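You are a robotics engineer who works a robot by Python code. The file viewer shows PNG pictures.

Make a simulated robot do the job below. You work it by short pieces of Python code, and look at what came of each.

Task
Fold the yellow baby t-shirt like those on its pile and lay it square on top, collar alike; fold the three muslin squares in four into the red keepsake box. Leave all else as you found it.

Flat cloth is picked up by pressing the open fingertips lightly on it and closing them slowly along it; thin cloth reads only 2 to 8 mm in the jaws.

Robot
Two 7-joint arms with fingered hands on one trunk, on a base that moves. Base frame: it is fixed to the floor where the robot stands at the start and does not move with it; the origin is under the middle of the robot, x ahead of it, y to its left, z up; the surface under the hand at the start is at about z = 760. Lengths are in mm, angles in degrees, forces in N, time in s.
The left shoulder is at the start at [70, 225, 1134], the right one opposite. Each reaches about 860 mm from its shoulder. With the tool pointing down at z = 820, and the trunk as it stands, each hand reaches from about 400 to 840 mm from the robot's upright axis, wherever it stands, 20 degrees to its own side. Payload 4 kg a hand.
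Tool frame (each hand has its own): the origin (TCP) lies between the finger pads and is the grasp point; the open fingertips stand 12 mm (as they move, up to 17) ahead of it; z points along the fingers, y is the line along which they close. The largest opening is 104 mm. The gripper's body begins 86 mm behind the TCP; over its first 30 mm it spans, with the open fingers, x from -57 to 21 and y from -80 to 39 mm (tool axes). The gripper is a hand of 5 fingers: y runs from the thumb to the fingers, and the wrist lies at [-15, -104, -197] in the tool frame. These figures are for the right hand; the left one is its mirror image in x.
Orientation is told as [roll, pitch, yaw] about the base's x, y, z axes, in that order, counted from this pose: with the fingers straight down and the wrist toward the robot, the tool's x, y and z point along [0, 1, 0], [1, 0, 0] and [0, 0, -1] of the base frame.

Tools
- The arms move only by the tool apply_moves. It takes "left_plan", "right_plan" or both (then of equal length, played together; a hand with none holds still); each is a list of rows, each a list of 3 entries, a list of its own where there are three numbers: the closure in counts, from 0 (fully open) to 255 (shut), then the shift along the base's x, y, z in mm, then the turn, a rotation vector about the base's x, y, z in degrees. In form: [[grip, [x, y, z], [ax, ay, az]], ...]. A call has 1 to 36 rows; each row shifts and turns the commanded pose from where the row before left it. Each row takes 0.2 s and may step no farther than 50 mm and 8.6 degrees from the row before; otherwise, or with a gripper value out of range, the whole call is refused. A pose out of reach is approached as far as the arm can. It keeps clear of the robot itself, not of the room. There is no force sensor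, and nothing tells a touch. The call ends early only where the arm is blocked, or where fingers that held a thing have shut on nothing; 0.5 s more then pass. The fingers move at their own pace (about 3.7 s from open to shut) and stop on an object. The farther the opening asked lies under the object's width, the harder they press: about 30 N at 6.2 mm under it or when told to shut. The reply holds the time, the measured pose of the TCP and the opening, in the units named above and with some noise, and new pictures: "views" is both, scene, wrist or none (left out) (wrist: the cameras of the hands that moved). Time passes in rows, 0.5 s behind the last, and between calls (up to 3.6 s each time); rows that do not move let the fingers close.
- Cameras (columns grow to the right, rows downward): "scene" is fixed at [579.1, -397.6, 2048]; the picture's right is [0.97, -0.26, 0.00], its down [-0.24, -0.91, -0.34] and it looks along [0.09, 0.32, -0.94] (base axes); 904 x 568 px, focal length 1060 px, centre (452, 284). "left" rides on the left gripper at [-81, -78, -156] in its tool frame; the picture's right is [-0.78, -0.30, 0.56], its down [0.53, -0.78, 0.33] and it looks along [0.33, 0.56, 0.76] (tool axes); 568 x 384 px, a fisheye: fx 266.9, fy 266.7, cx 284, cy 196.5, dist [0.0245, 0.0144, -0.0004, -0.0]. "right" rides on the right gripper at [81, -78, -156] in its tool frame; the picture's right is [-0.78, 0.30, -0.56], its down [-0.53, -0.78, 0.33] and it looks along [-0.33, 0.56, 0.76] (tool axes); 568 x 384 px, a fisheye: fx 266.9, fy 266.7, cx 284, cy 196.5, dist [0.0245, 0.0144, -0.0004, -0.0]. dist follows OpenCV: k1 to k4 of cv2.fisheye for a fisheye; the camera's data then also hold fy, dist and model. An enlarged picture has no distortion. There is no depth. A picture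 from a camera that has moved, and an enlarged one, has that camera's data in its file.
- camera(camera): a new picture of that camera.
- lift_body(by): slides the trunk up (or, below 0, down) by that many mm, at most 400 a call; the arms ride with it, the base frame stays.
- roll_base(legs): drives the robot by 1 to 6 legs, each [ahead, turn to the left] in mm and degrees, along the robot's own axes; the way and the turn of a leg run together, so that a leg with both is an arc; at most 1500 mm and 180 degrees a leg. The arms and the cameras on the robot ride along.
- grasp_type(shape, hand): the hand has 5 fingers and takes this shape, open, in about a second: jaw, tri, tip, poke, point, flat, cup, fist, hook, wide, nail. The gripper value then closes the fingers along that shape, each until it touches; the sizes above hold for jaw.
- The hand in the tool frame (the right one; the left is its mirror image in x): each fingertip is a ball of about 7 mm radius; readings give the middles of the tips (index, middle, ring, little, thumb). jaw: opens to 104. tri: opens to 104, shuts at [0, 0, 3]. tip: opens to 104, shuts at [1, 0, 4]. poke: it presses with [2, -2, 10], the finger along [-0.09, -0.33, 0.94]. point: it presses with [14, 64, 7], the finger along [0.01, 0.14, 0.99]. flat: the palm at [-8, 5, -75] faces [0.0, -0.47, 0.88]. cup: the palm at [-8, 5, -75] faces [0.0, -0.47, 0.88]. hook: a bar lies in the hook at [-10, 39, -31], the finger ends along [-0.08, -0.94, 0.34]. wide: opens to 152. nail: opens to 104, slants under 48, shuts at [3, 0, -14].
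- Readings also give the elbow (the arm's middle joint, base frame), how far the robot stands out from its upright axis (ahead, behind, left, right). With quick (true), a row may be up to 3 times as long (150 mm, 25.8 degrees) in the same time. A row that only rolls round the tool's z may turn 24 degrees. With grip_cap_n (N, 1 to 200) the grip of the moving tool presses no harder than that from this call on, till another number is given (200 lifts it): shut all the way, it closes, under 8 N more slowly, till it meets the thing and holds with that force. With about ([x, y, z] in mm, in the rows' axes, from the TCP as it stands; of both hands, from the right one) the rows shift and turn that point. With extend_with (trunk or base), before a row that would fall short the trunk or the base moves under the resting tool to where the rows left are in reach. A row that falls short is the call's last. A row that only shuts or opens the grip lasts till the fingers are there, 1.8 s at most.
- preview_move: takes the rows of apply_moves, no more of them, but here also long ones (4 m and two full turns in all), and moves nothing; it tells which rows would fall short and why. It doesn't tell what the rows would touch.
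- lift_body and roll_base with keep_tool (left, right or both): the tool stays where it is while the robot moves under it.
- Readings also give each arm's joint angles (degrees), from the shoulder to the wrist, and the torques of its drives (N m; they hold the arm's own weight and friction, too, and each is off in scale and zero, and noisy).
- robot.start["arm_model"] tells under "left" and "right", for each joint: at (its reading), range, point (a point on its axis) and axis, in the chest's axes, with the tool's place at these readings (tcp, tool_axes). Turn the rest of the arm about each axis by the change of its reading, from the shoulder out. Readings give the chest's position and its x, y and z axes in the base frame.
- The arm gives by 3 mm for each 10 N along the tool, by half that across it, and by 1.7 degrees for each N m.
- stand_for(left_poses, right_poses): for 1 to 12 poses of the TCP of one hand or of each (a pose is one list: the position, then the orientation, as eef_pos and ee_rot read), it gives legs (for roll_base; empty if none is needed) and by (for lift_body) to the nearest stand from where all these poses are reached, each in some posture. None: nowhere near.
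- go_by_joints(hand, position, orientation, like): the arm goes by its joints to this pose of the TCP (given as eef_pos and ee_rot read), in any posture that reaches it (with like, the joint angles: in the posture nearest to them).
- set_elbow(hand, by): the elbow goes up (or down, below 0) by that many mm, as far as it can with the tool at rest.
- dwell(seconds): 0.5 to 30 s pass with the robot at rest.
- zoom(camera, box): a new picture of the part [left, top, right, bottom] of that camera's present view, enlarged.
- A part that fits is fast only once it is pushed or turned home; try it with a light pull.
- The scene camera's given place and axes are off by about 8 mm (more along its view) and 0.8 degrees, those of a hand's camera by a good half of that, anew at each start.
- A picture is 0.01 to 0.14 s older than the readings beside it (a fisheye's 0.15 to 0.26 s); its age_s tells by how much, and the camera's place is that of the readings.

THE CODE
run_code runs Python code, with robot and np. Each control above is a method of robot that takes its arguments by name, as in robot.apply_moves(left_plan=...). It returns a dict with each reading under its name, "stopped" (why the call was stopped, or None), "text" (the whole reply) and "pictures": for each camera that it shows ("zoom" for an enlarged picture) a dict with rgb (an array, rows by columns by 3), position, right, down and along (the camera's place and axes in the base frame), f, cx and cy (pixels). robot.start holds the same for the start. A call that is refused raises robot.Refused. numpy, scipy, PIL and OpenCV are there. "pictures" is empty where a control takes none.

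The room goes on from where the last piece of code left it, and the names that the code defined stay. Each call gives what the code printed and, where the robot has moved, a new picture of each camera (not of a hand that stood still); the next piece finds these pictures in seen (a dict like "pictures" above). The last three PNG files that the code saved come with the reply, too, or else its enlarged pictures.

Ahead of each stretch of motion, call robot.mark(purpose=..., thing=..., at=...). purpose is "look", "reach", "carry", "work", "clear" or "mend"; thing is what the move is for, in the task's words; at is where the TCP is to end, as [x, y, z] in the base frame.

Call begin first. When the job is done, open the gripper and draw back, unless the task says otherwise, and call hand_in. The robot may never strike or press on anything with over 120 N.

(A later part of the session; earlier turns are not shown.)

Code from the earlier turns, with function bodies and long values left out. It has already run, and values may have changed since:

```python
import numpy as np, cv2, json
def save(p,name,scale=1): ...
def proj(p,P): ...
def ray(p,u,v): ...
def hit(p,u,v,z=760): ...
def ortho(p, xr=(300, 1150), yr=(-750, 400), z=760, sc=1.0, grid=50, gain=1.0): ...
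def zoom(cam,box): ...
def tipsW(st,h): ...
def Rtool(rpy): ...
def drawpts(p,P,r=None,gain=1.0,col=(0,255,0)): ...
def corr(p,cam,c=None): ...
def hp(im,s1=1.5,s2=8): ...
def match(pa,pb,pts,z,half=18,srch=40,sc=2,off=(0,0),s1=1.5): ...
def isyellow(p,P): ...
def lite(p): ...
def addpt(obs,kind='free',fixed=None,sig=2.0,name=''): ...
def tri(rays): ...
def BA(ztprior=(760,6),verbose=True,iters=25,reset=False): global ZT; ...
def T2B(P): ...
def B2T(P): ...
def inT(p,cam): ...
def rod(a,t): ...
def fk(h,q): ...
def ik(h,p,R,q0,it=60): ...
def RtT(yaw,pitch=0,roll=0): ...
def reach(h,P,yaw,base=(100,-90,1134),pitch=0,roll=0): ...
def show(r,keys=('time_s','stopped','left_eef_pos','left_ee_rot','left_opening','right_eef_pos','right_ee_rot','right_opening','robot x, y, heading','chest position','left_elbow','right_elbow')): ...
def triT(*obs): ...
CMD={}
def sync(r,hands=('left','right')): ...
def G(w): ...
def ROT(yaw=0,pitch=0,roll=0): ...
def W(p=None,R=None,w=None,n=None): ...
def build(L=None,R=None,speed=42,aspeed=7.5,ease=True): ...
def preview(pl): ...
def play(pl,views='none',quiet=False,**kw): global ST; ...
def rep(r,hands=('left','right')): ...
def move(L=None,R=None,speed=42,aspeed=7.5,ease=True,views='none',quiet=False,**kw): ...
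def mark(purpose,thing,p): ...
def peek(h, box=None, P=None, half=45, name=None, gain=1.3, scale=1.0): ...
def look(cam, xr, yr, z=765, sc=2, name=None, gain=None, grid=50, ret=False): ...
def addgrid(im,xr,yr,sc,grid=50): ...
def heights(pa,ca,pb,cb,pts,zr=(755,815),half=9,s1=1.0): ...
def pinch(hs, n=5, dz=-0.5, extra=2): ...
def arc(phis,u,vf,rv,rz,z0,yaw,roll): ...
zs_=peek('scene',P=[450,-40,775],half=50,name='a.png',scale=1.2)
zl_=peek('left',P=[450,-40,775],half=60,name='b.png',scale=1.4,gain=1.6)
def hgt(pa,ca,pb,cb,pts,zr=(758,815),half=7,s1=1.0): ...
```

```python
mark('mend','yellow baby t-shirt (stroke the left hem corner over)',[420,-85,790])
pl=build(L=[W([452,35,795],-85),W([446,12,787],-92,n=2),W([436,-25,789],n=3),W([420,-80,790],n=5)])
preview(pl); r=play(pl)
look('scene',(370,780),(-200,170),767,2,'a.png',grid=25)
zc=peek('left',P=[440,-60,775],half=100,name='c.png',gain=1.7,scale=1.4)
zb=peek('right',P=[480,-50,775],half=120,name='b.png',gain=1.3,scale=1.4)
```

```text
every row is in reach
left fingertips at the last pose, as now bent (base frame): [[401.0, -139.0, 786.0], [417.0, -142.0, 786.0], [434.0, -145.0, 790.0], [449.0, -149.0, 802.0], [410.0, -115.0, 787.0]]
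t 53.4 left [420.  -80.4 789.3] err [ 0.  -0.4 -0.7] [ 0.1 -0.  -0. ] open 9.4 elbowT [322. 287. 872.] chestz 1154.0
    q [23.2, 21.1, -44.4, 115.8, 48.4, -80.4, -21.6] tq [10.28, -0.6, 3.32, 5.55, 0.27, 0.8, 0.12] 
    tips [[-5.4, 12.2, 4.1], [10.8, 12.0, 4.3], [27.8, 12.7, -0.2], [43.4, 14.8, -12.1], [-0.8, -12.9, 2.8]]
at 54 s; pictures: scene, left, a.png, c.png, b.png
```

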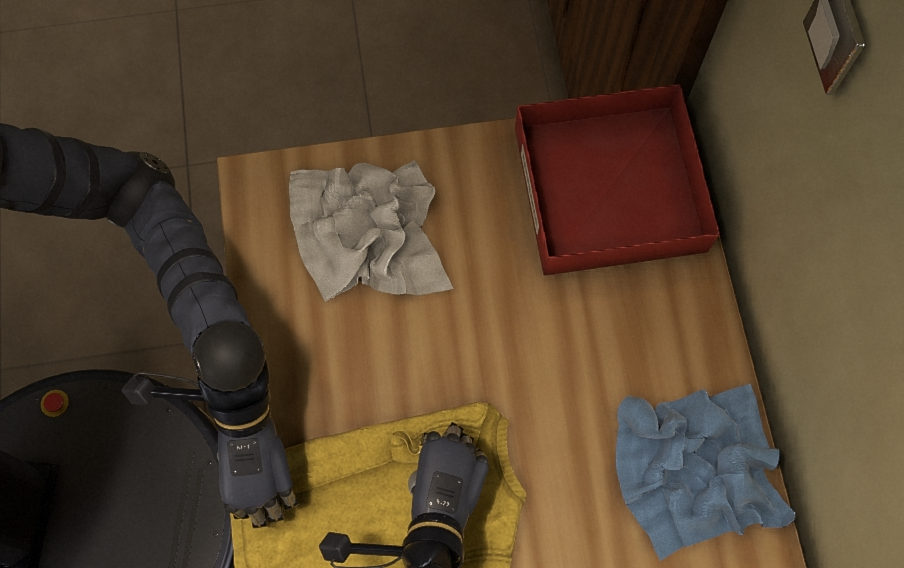

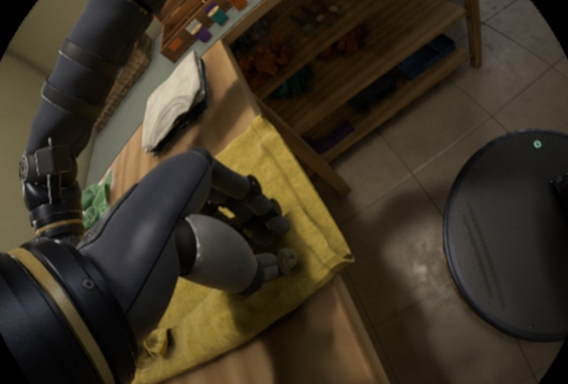

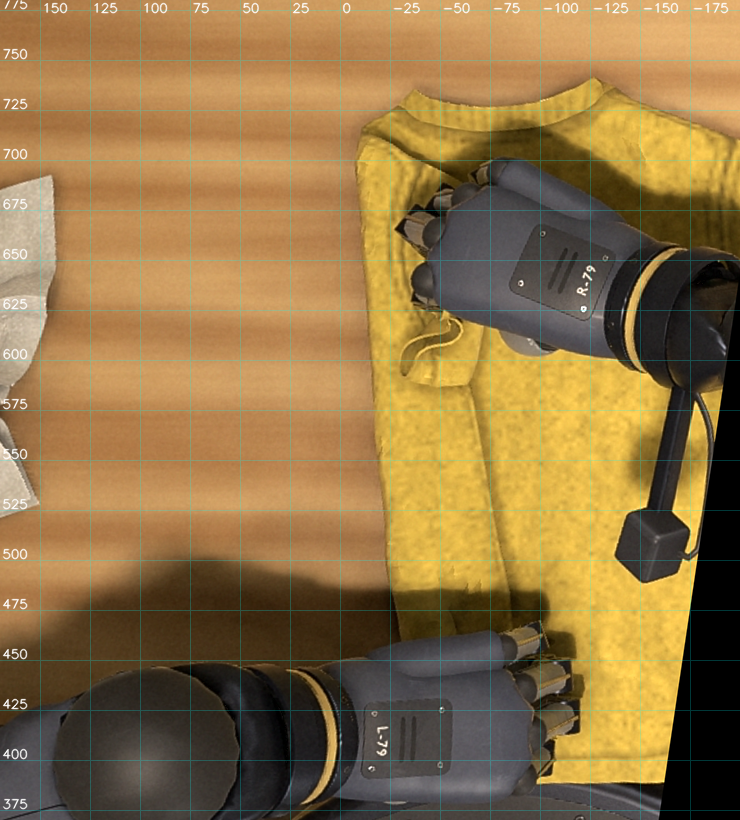

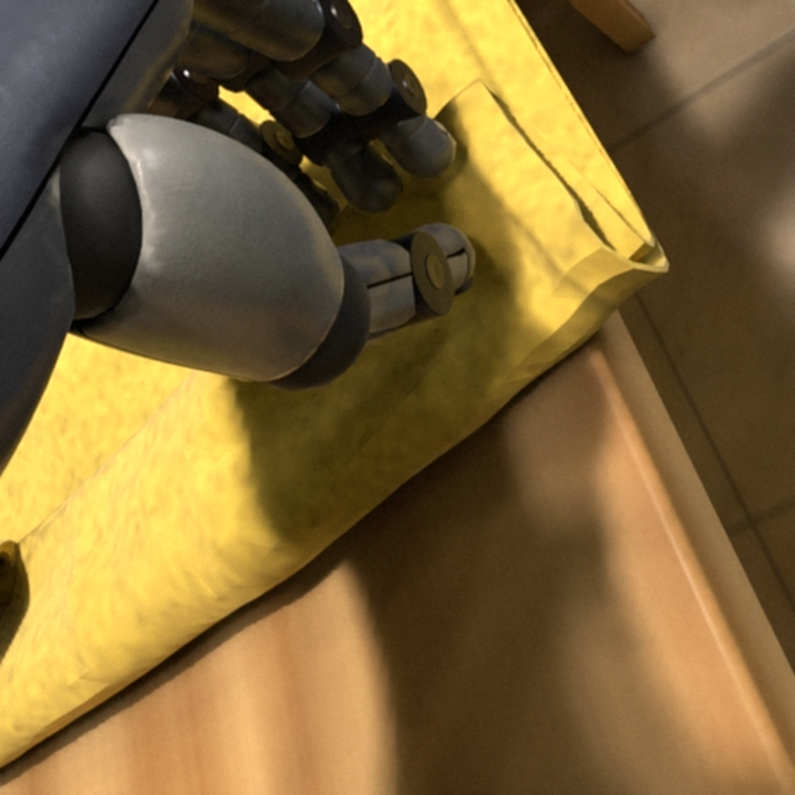

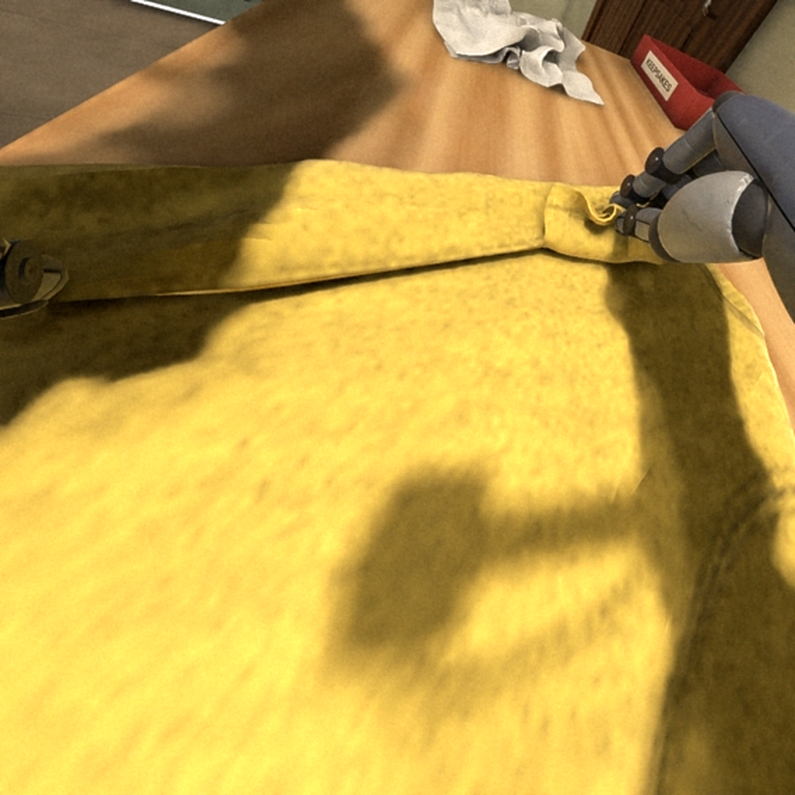

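```python
mark('work','yellow baby t-shirt (smooth the left fold)',[424,-48,781])
r=move(L=[W([424,-78,786],n=3),W([424,-76,780.5],n=2),W([424,-62,780.5],n=3),W([424,-47,780.5],n=3)],
       R=[W([634,-68,798],ROT(roll=12)*ROT(68),34,n=3),W([634,-76,794],ROT(roll=-2)*ROT(70),n=2),W([634,-110,793],ROT(roll=-8)*ROT(70),n=3),W([634,-145,793],n=3)])
look('scene',(370,780),(-200,170),767,2,'a.png',grid=25)
zc=peek('left',P=[440,-60,775],half=100,name='c.png',gain=1.7,scale=1.4)
zb=peek('right',P=[600,-80,775],half=120,name='b.png',gain=1.3,scale=1.4)
```

```text
t 56.1 left [424.5 -46.8 780.2] err [ 0.5  0.2 -0.3] [-0.  -0.1 -0. ] open 9.4 elbowT [309. 319. 876.] chestz 1154.8
    q [19.8, 26.0, -41.1, 117.6, 51.3, -78.7, -25.3] tq [8.71, 1.28, 3.36, 5.94, 0.28, 0.67, 0.18] 
    tips [[-5.4, 12.2, 4.1], [10.8, 12.0, 4.3], [27.8, 12.7, -0.2], [43.4, 14.8, -12.1], [-0.8, -12.9, 2.8]]
t 56.1 right [ 633.8 -144.1  793. ] err [-0.2  0.9 -0. ] [ 0.   0.3 -0.1] open 36.4 elbowT [ 339. -359. 1041.] chestz 1154.8
    q [68.7, 15.5, -79.1, 60.4, 88.7, -60.8, -46.1] tq [20.65, -0.55, 8.43, 0.75, 0.57, 0.3, -0.18] 
    tips [[5.8, 24.0, 2.8], [-10.5, 23.8, 4.1], [-27.4, 24.0, -0.2], [-43.1, 27.1, -12.7], [-1.1, -26.1, 2.8]]
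at 57 s; pictures: scene, right, left, a.png, c.png, b.png
```

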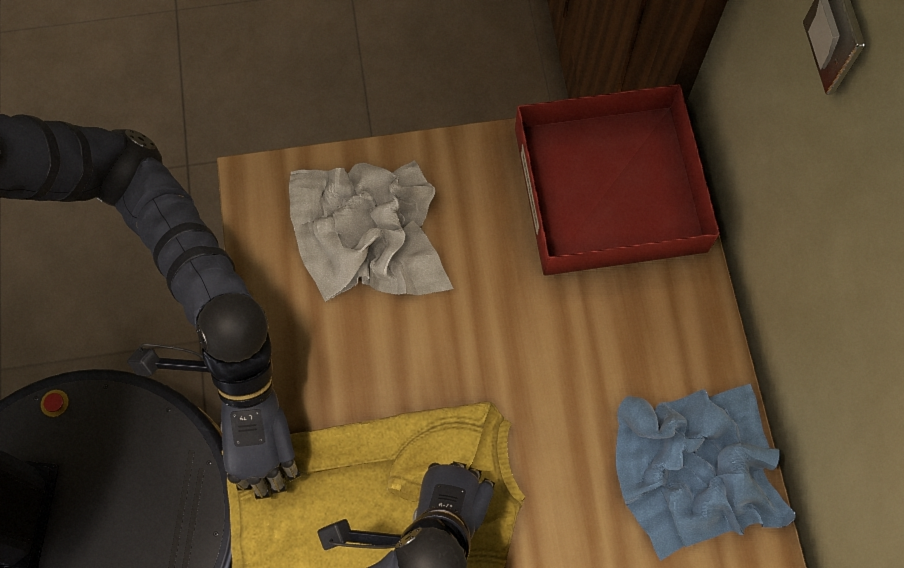

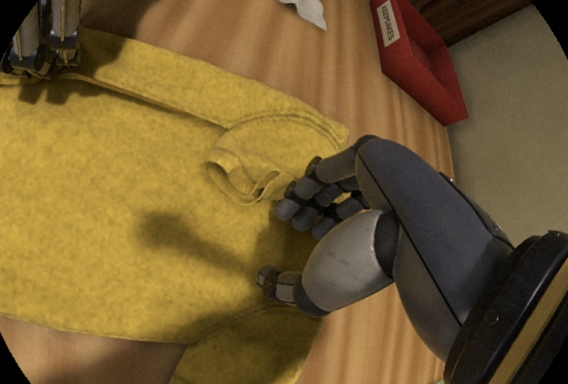

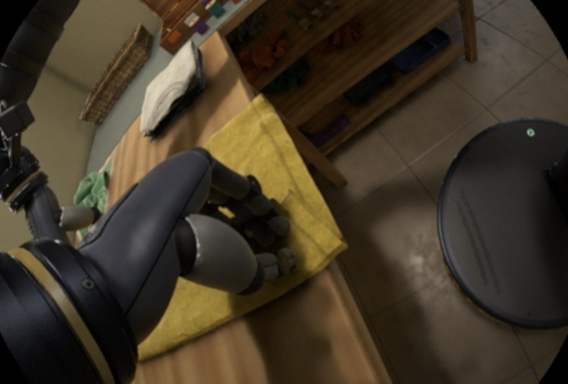

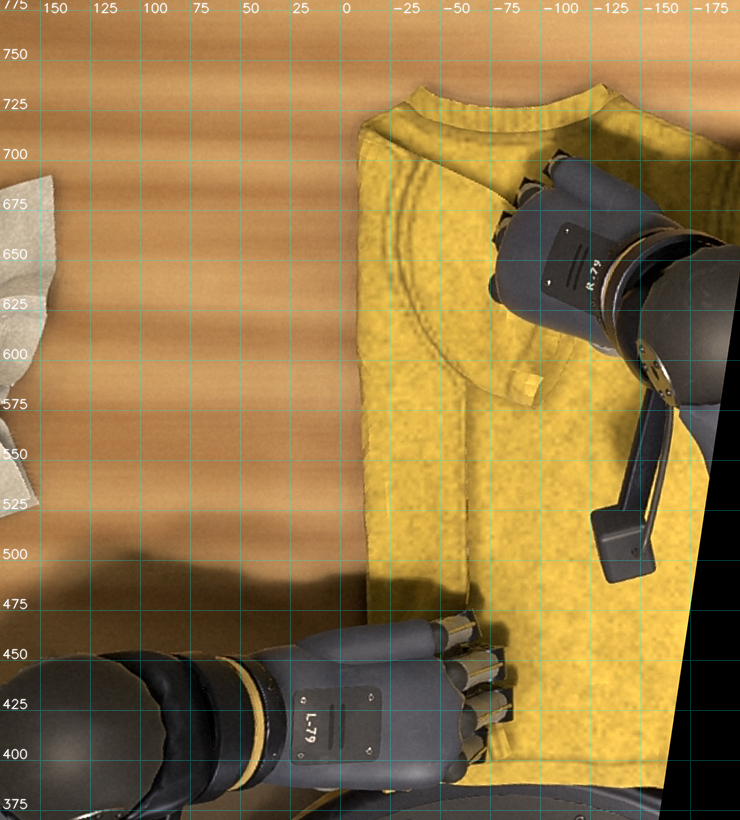

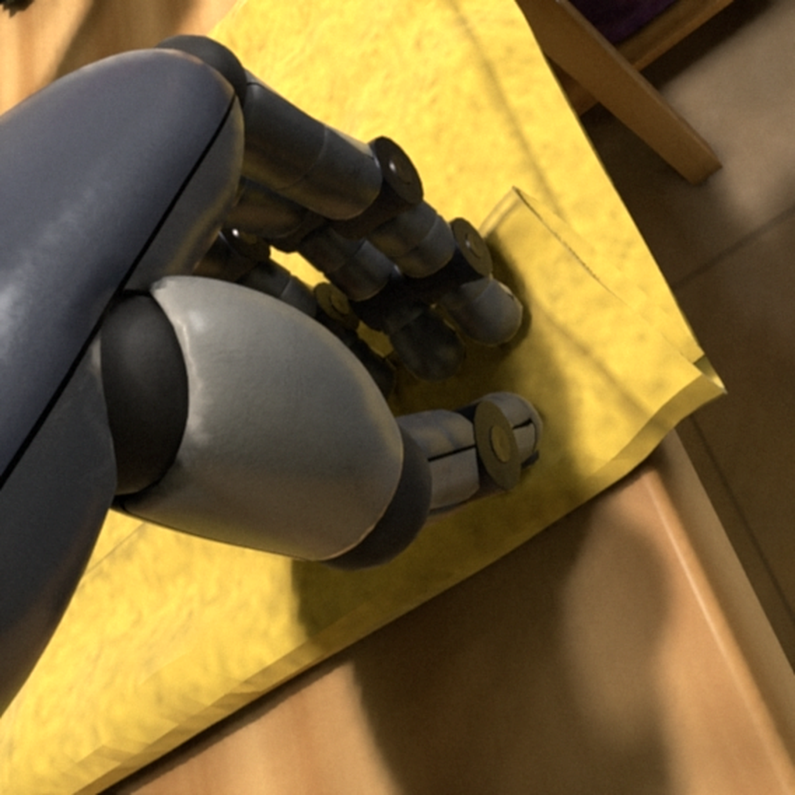

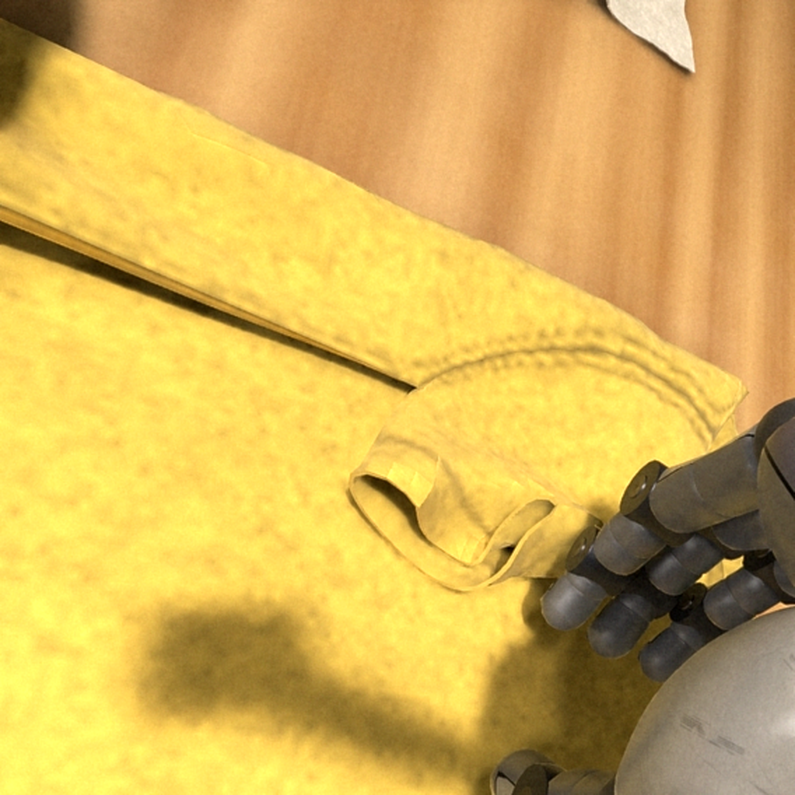

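```python
mark('reach','yellow baby t-shirt (right sleeve)',[634,-271,773])
pl=build(L=[W([424,-46,800],n=3),W([440,-60,850],-80,30),W([520,-130,870],-70),W([634,-268,820],-60)],
         R=[W([634,-176,790],n=3),W([600,-250,835],ROT(72),10),W([510,-310,850],80),W([460,-290,835],85)])
preview(pl)
pl2=build(L=[W([424,-46,800],n=3),W([440,-60,850],-80,30),W([520,-130,870],-70),W([634,-271,773],-60)],
         R=[W([634,-176,790],n=3),W([600,-250,835],ROT(72),10),W([510,-310,850],80),W([460,-290,835],85)])
preview(pl2)
```

```text
every row is in reach
left fingertips at the last pose, as now bent (base frame): [[598.0, -353.0, 816.0], [614.0, -346.0, 816.0], [630.0, -340.0, 820.0], [644.0, -336.0, 832.0], [594.0, -327.0, 817.0]]
right fingertips at the last pose, as now bent (base frame): [[423.0, -316.0, 832.0], [439.0, -319.0, 831.0], [455.0, -323.0, 835.0], [471.0, -323.0, 847.0], [418.0, -366.0, 832.0]]
every row is in reach
left fingertips at the last pose, as now bent (base frame): [[598.0, -356.0, 769.0], [614.0, -349.0, 769.0], [630.0, -343.0, 773.0], [644.0, -339.0, 785.0], [594.0, -330.0, 770.0]]
right fingertips at the last pose, as now bent (base frame): [[423.0, -316.0, 832.0], [439.0, -320.0, 831.0], [455.0, -323.0, 835.0], [471.0, -323.0, 847.0], [419.0, -366.0, 832.0]]
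at 57 s; pictures: scene
```

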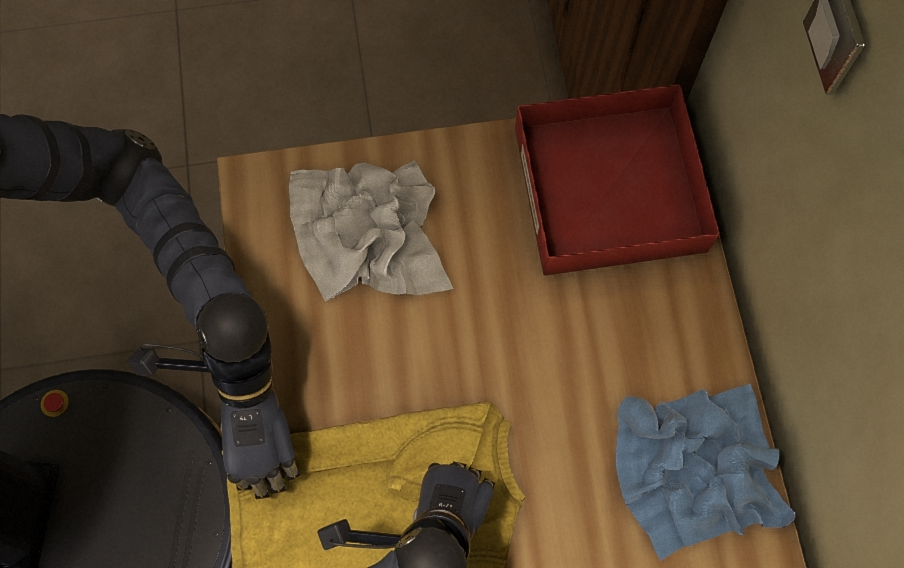

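```python
r=move(L=[W([424,-46,800],n=3),W([440,-50,850],-80,30),W([520,-110,870],-70),W([634,-268,815],-60)],
         R=[W([634,-176,790],n=3),W([600,-250,835],ROT(72),10),W([490,-315,850],75),W([415,-305,835],75)])
look('scene',(370,780),(-200,170),767,2,'a.png',grid=25)
look('left',(370,780),(-340,20),767,2.2,'b.png',grid=25)
look('right',(370,780),(-340,20),767,2.2,'c.png',grid=25);
```

```text
t 60.5 left [ 634.7 -267.8  815.6] err [0.7 0.2 0.6] [ 0.1  0.  -0. ] open 28.7 elbowT [ 430.   92. 1000.] chestz 1153.4
    q [59.9, -7.4, -57.3, 50.7, 43.9, -58.2, 0.3] tq [17.73, -4.02, 3.66, 4.83, 0.04, 0.8, 0.05] 
    tips [[-6.7, 22.1, 3.8], [11.5, 22.1, 3.6], [28.2, 22.8, -0.7], [42.4, 23.6, -12.7], [-0.1, -22.1, 3.1]]
t 60.5 right [ 415.5 -303.9  835.3] err [0.5 1.1 0.3] [-0.   0.2 -0.1] open 10.8 elbowT [ 122. -535. 1071.] chestz 1153.4
    q [55.7, 65.0, -69.4, 107.9, 103.8, -60.7, -56.7] tq [12.22, 5.33, 8.98, 0.73, 0.79, 0.27, -0.19] 
    tips [[5.7, 11.5, 3.7], [-10.9, 11.9, 4.1], [-27.8, 13.2, -0.1], [-42.5, 14.0, -11.9], [0.3, -12.7, 3.7]]
at 60 s; pictures: scene, right, left, a.png, b.png, c.png
```

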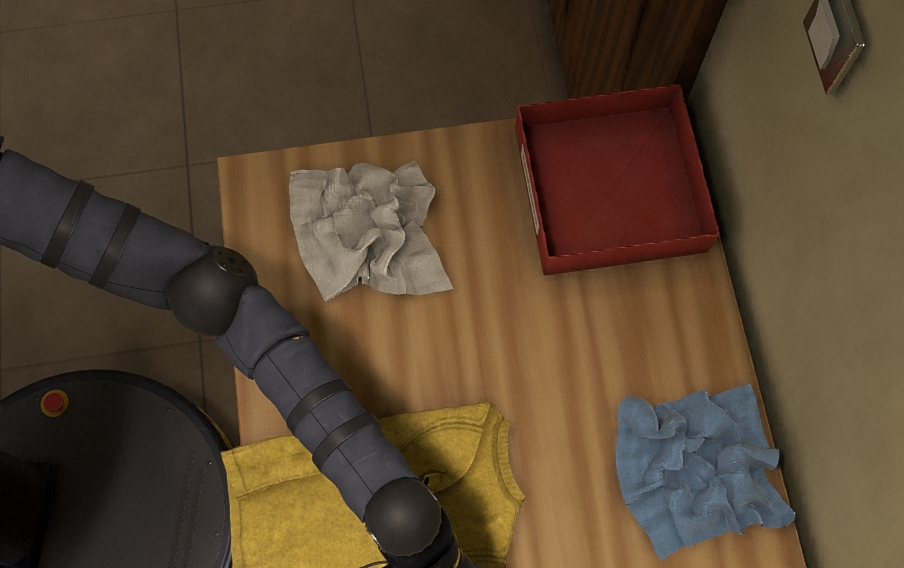

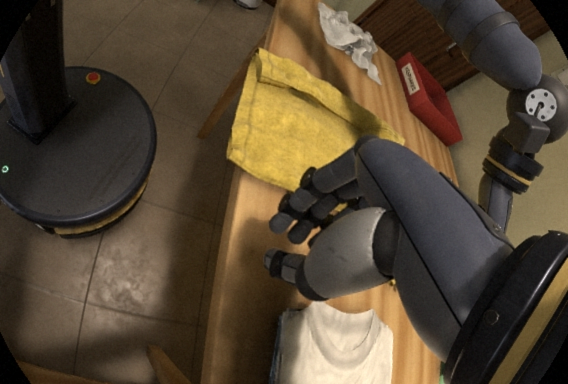

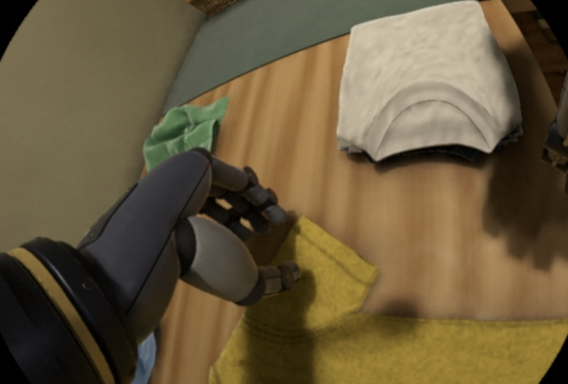

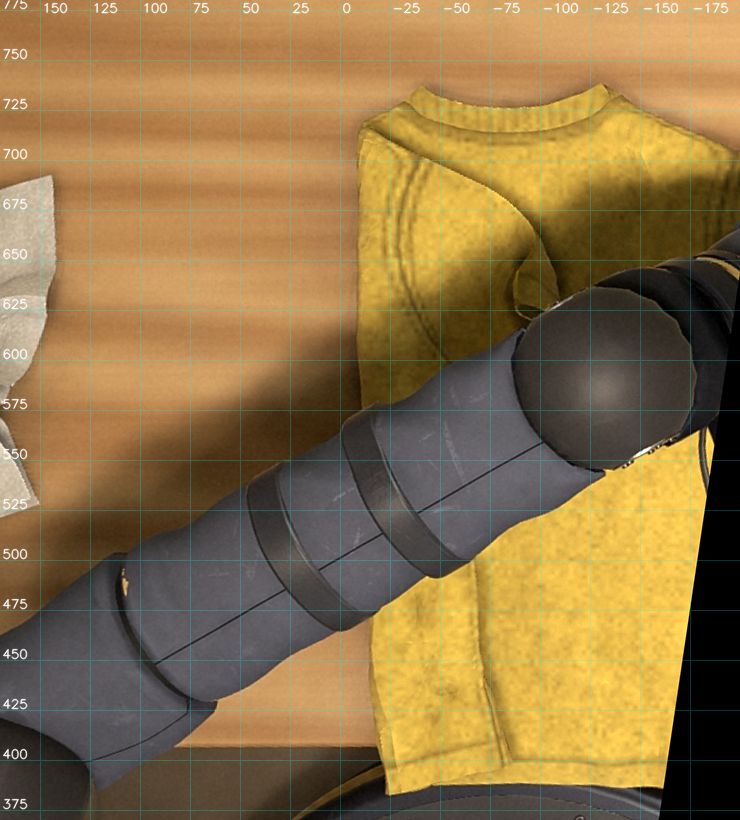

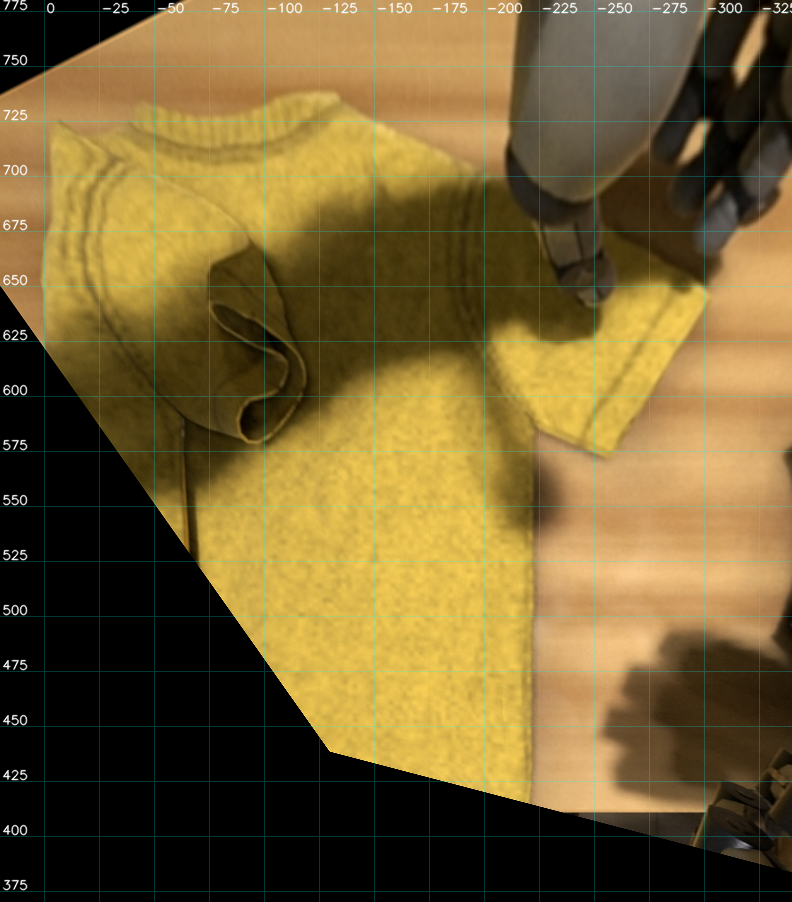

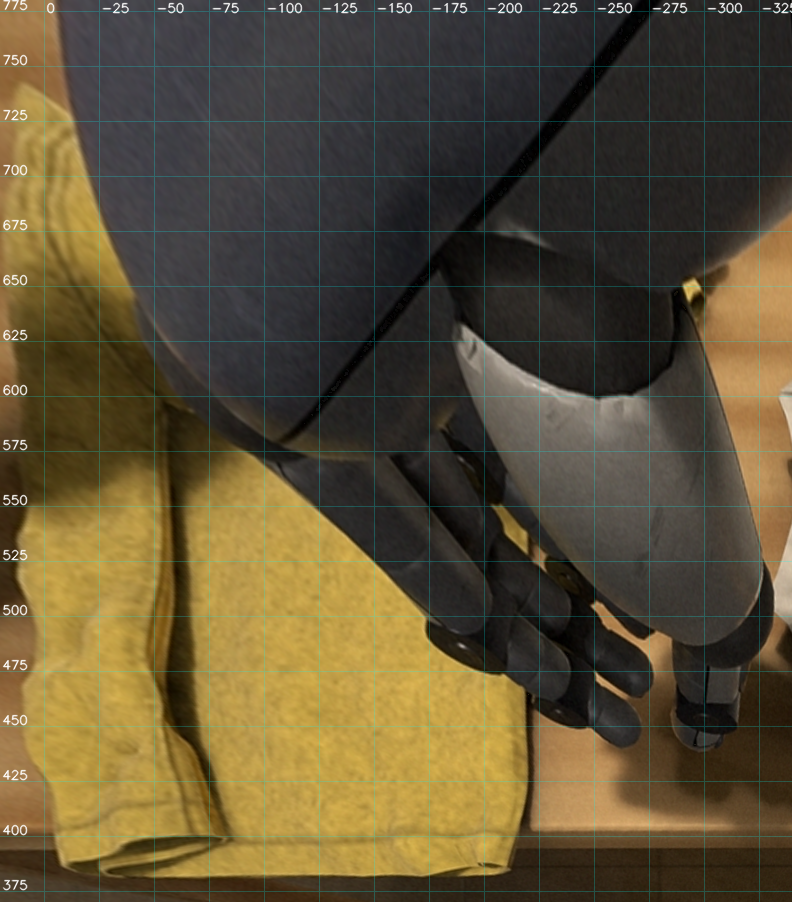

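```python
mark('mend','yellow baby t-shirt (stroke the left sleeve tip flat)',[628,-140,786])
r=move(L=[W([630,-120,825],-70,10),W([626,-50,810],-75),W([626,-44,788],n=2),W([627,-80,787],n=4),W([630,-135,785],n=5)])
zc=peek('left',P=[620,-100,775],half=100,name='c.png',gain=1.7,scale=1.4)
look('scene',(520,780),(-200,60),772,3,'a.png',grid=25);
```

```text
t 64.5 left [ 630.3 -134.9  784.4] err [ 0.3  0.1 -0.6] [ 0.2 -0.   0.1] open 9.5 elbowT [433. 220. 963.] chestz 1155.0
    q [51.7, 14.3, -55.9, 71.2, 60.0, -61.1, -20.9] tq [17.56, -1.02, 4.82, 5.22, 0.2, 0.8, 0.17] 
    tips [[-6.4, 11.4, 3.6], [10.5, 12.1, 4.1], [28.1, 12.7, 0.4], [41.8, 15.6, -12.1], [-0.1, -13.2, 2.7]]
at 65 s; pictures: scene, left, c.png, a.png
```

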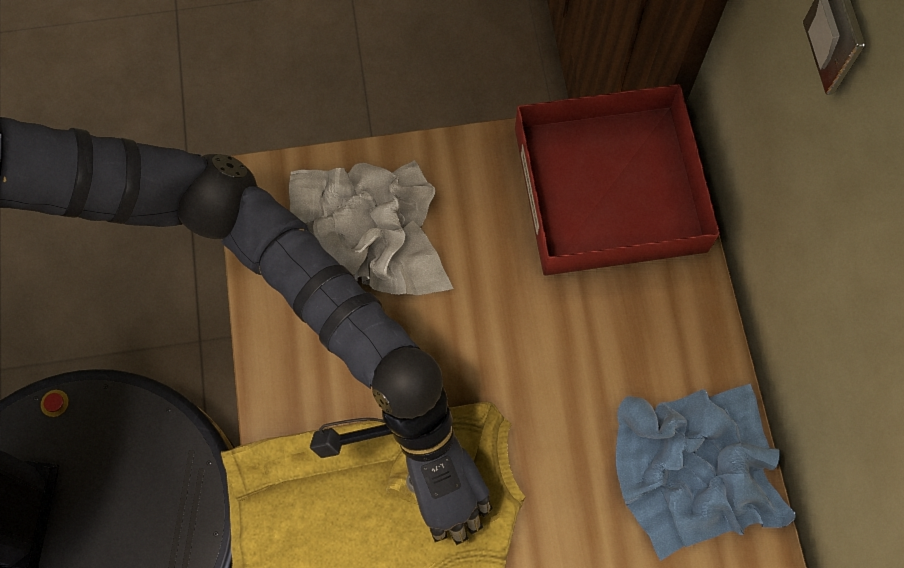

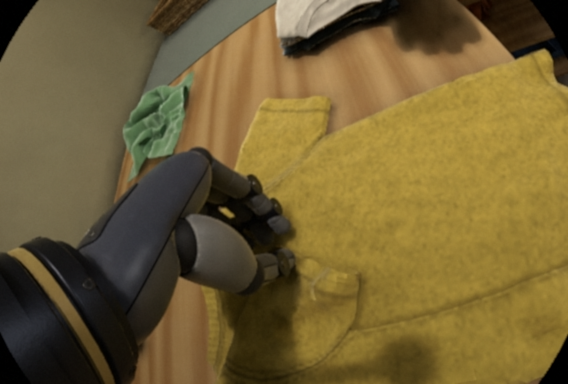

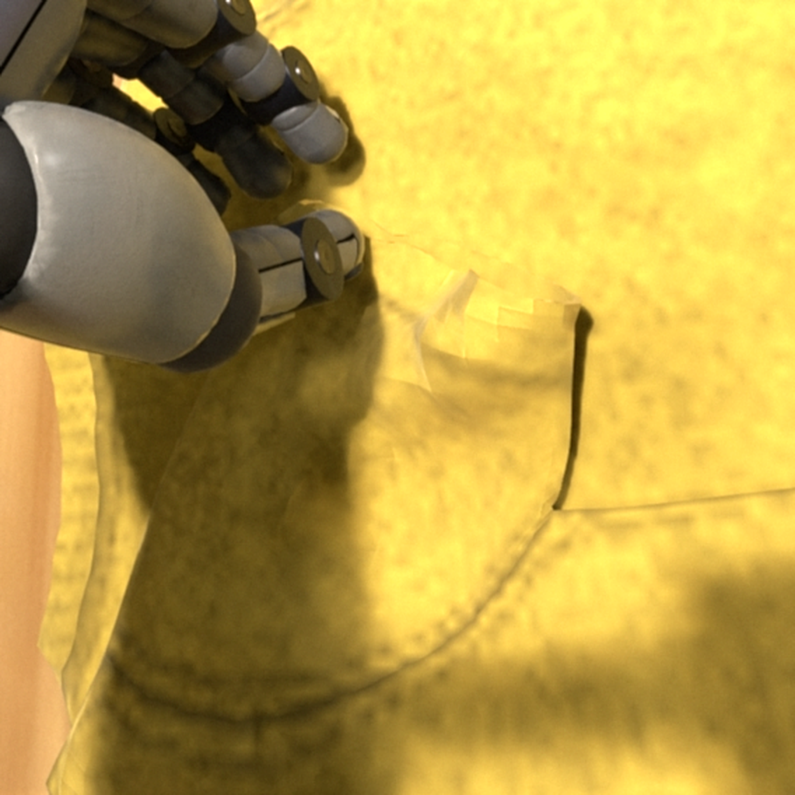

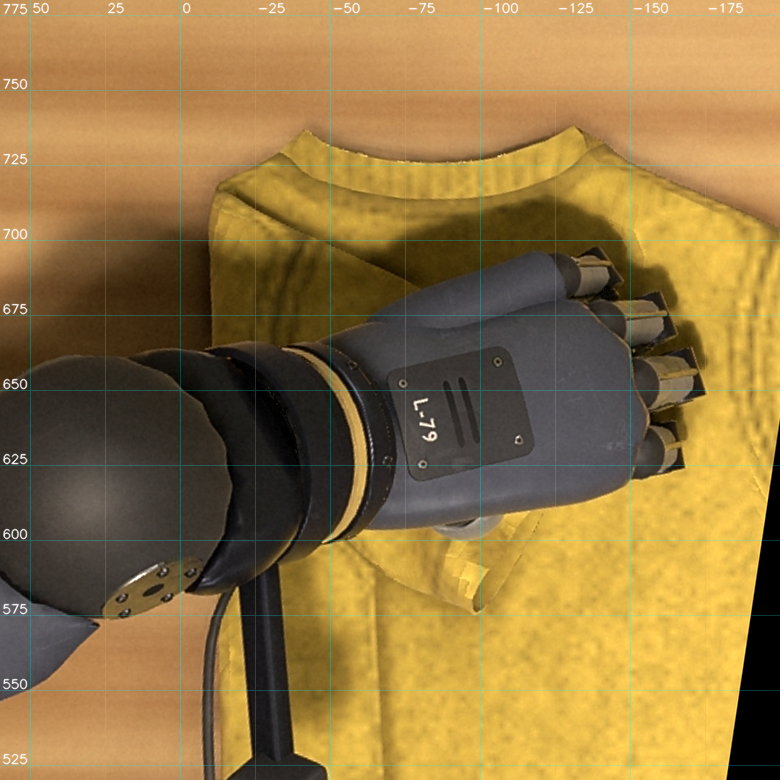

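```python
mark('reach','yellow baby t-shirt (right sleeve)',[639,-271,773])
r=move(L=[W([632,-165,805],-72,30,n=2),W([638,-262,798],-61,n=4),W([639,-271,780],-60,n=2),W([639,-271,772.8],n=2)])
r=pinch({'left':-1})
zc=peek('left',P=CMD['left']['p'],half=70,name='c.png',gain=1.6,scale=1.2)
```

```text
t 66.8 left [ 638.9 -271.3  773.9] err [-0.1 -0.3  1.1] [0.  0.1 0.1] open 28.3 elbowT [ 438.   87. 1021.] chestz 1154.0
    q [64.9, -7.5, -75.5, 41.7, 59.3, -45.8, 1.9] tq [18.29, -2.81, 3.49, 3.37, 0.08, 0.7, 0.15] 
    tips [[-6.1, 21.8, 4.1], [10.7, 21.5, 4.2], [28.2, 23.1, -0.4], [43.3, 24.1, -13.2], [-0.5, -22.9, 3.3]]
t 68.2 left [ 632.  -258.6  774.5] err [ 0.7 -0.9  2.2] [-0.1  0.1  0. ] open 0.0 elbowT [ 452.  110. 1030.] chestz 1153.8
    q [67.5, -2.9, -84.3, 49.0, 63.4, -43.7, 8.5] tq [15.9, -2.02, 3.14, 1.31, 0.11, 0.0, -0.01] 
    tips [[-6.5, 5.7, 5.3], [11.8, 5.9, 5.9], [27.5, 4.3, -0.2], [42.8, 7.6, -11.6], [0.0, -7.5, 4.7]]
at 68 s; pictures: scene, left, c.png
```

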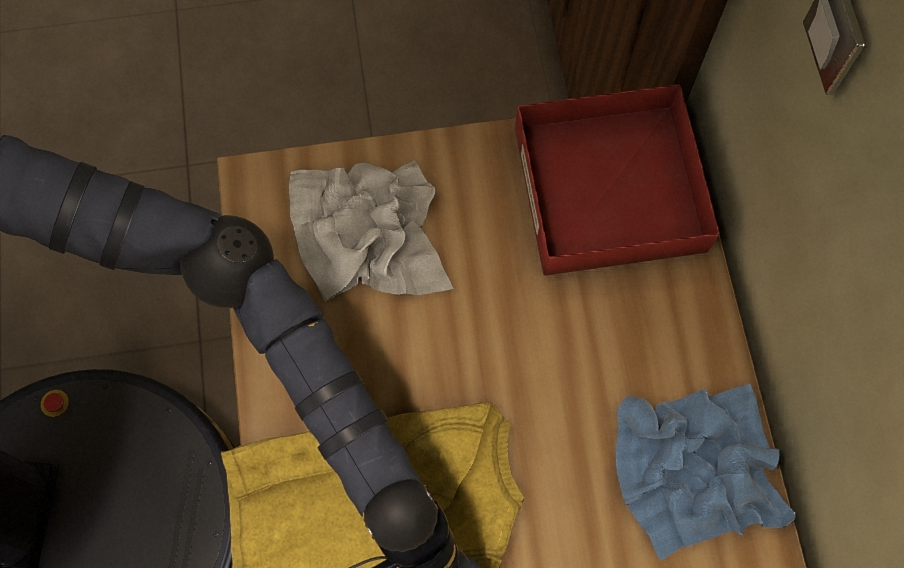

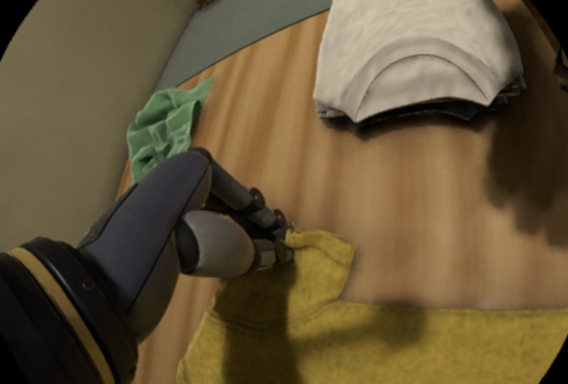

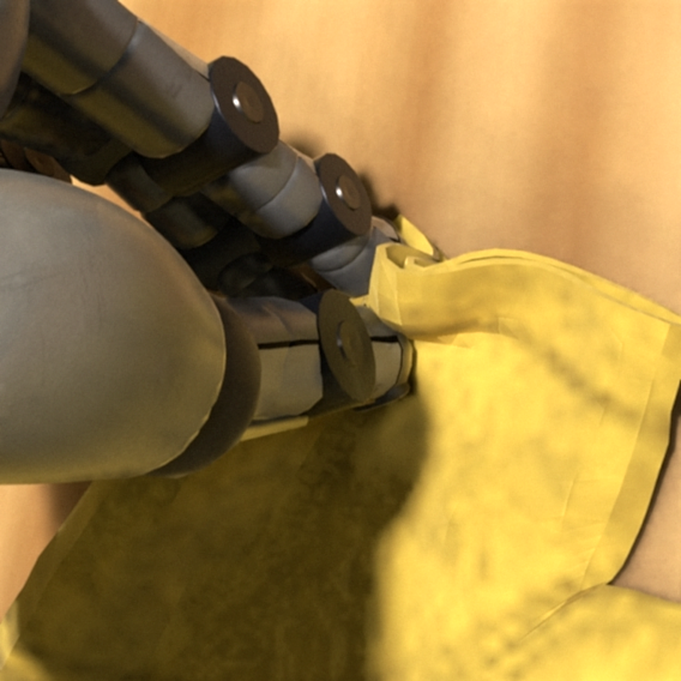

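```python
mark('work','yellow baby t-shirt (fold right side)',[635,-112,800])
def LW(u,v,z,roll,yaw=-63,w=None,n=2): return W([u,v,z],ROT(roll=roll)*ROT(yaw),w,n)
r=move(L=[LW(632,-246,800,-4),LW(633,-216,826,-10),LW(634,-180,834,-16),LW(635,-150,829,-22),LW(636,-126,816,-26),LW(636,-112,801,-28)])
look('scene',(370,780),(-220,60),770,2,'a.png',grid=25)
look('left',(370,780),(-260,20),770,2.2,'b.png',grid=25)
zb=peek('right',P=[470,-190,775],half=90,name='c.png',gain=1.3,scale=1.4)
```

```text
t 71.3 left [ 636.2 -112.1  800.7] err [ 0.2 -0.1 -0.3] [-0.  -0.1  0.3] open 0.0 elbowT [426. 319. 981.] chestz 1154.6
    q [51.6, 32.5, -70.7, 80.8, 91.6, -22.9, -22.8] tq [16.54, 0.86, 6.24, 3.76, 0.21, 0.86, 0.18] 
    tips [[-7.9, 8.4, 5.9], [12.5, 3.0, 3.5], [28.1, -1.5, 0.1], [43.8, 1.6, -12.6], [1.1, 0.2, 2.9]]
at 71 s; pictures: scene, left, a.png, b.png, c.png
```

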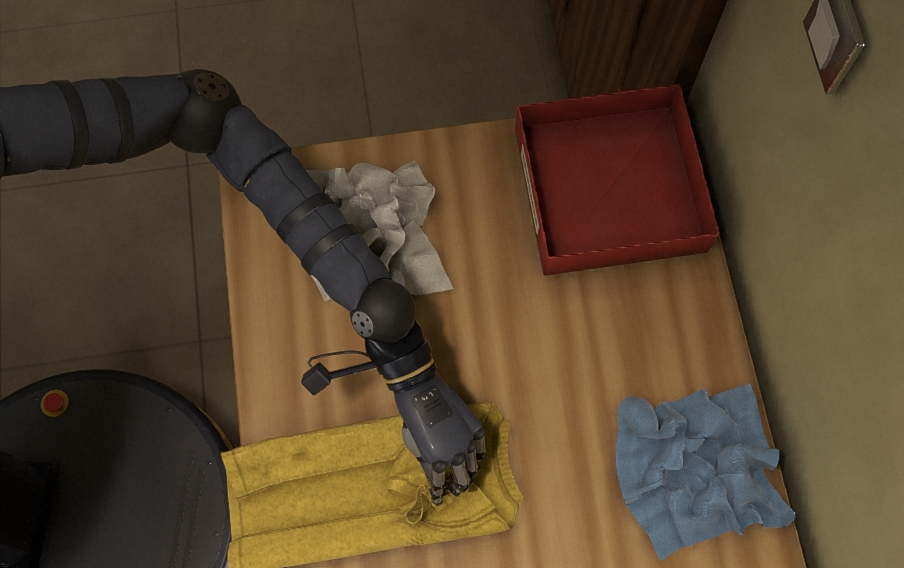

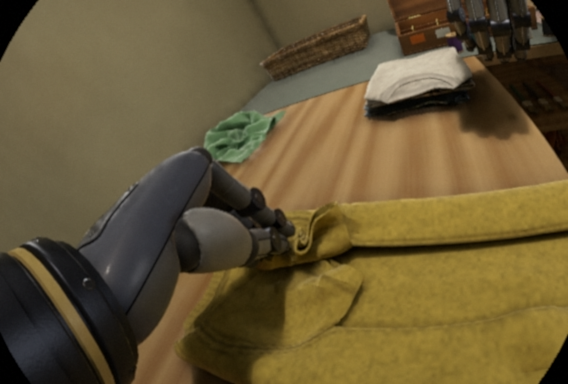

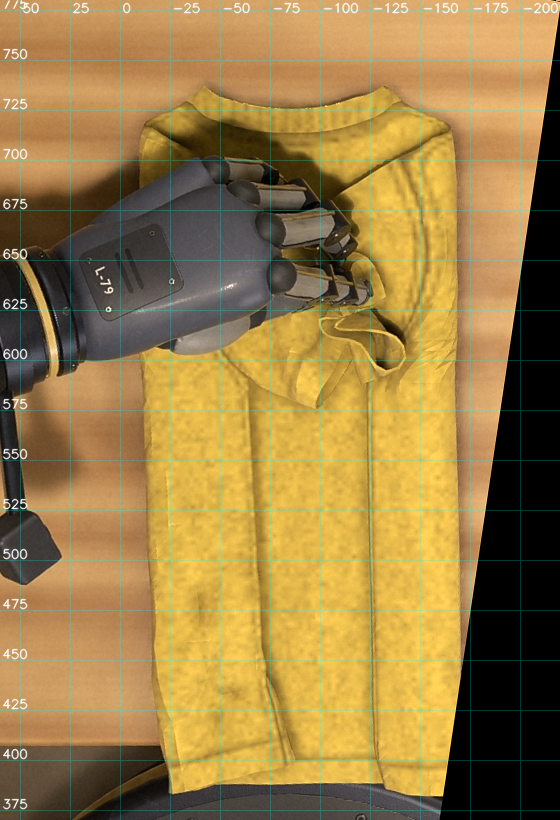

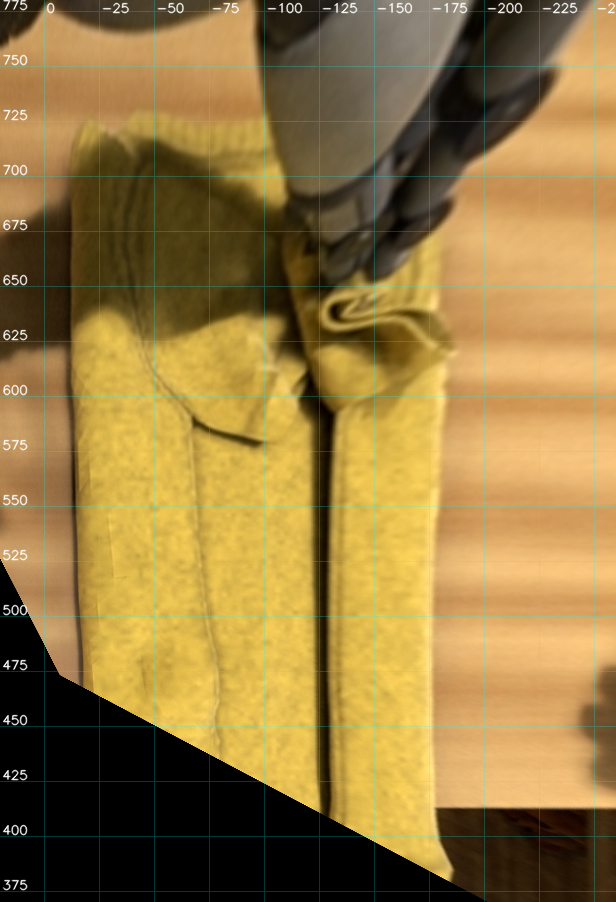

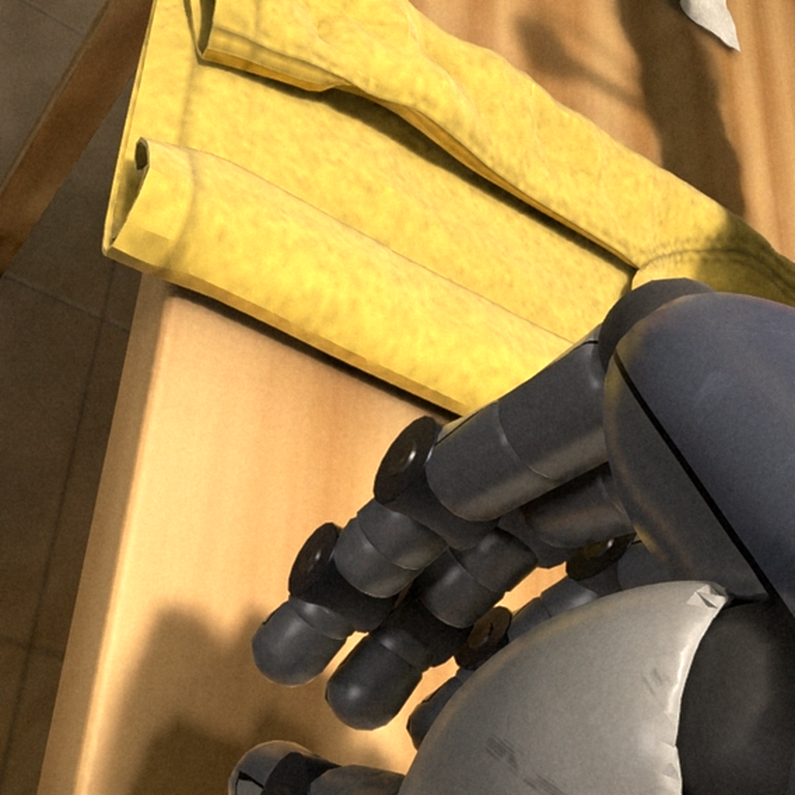

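```python
r=move(L=[LW(636,-104,803,-26),LW(634,-110,805,-8,-68,50,4),LW(632,-120,801,8,-72,None,4),LW(632,-112,798,10,-72,None,1),LW(632,-70,799,10,-72,None,4),LW(632,-22,800,10,-72,None,4)])
look('scene',(370,780),(-220,60),775,2,'a.png',grid=25)
zc=peek('left',P=[620,-90,780],half=100,name='c.png',gain=1.6,scale=1.4)
```

```text
t 75.4 left [632.2 -22.4 800.4] err [ 0.2 -0.4  0.4] [-0.1 -0.1 -0.2] open 50.2 elbowT [ 467.  315. 1064.] chestz 1154.4
    q [71.4, 33.7, -86.9, 84.5, 76.1, -53.6, -8.7] tq [17.37, 0.71, 6.66, 1.47, 0.15, 0.55, 0.13] 
    tips [[-5.4, 32.3, 4.2], [10.5, 31.5, 3.6], [27.9, 31.7, -0.4], [41.9, 34.9, -11.1], [-0.1, -33.7, 3.0]]
at 75 s; pictures: scene, left, a.png, c.png
```

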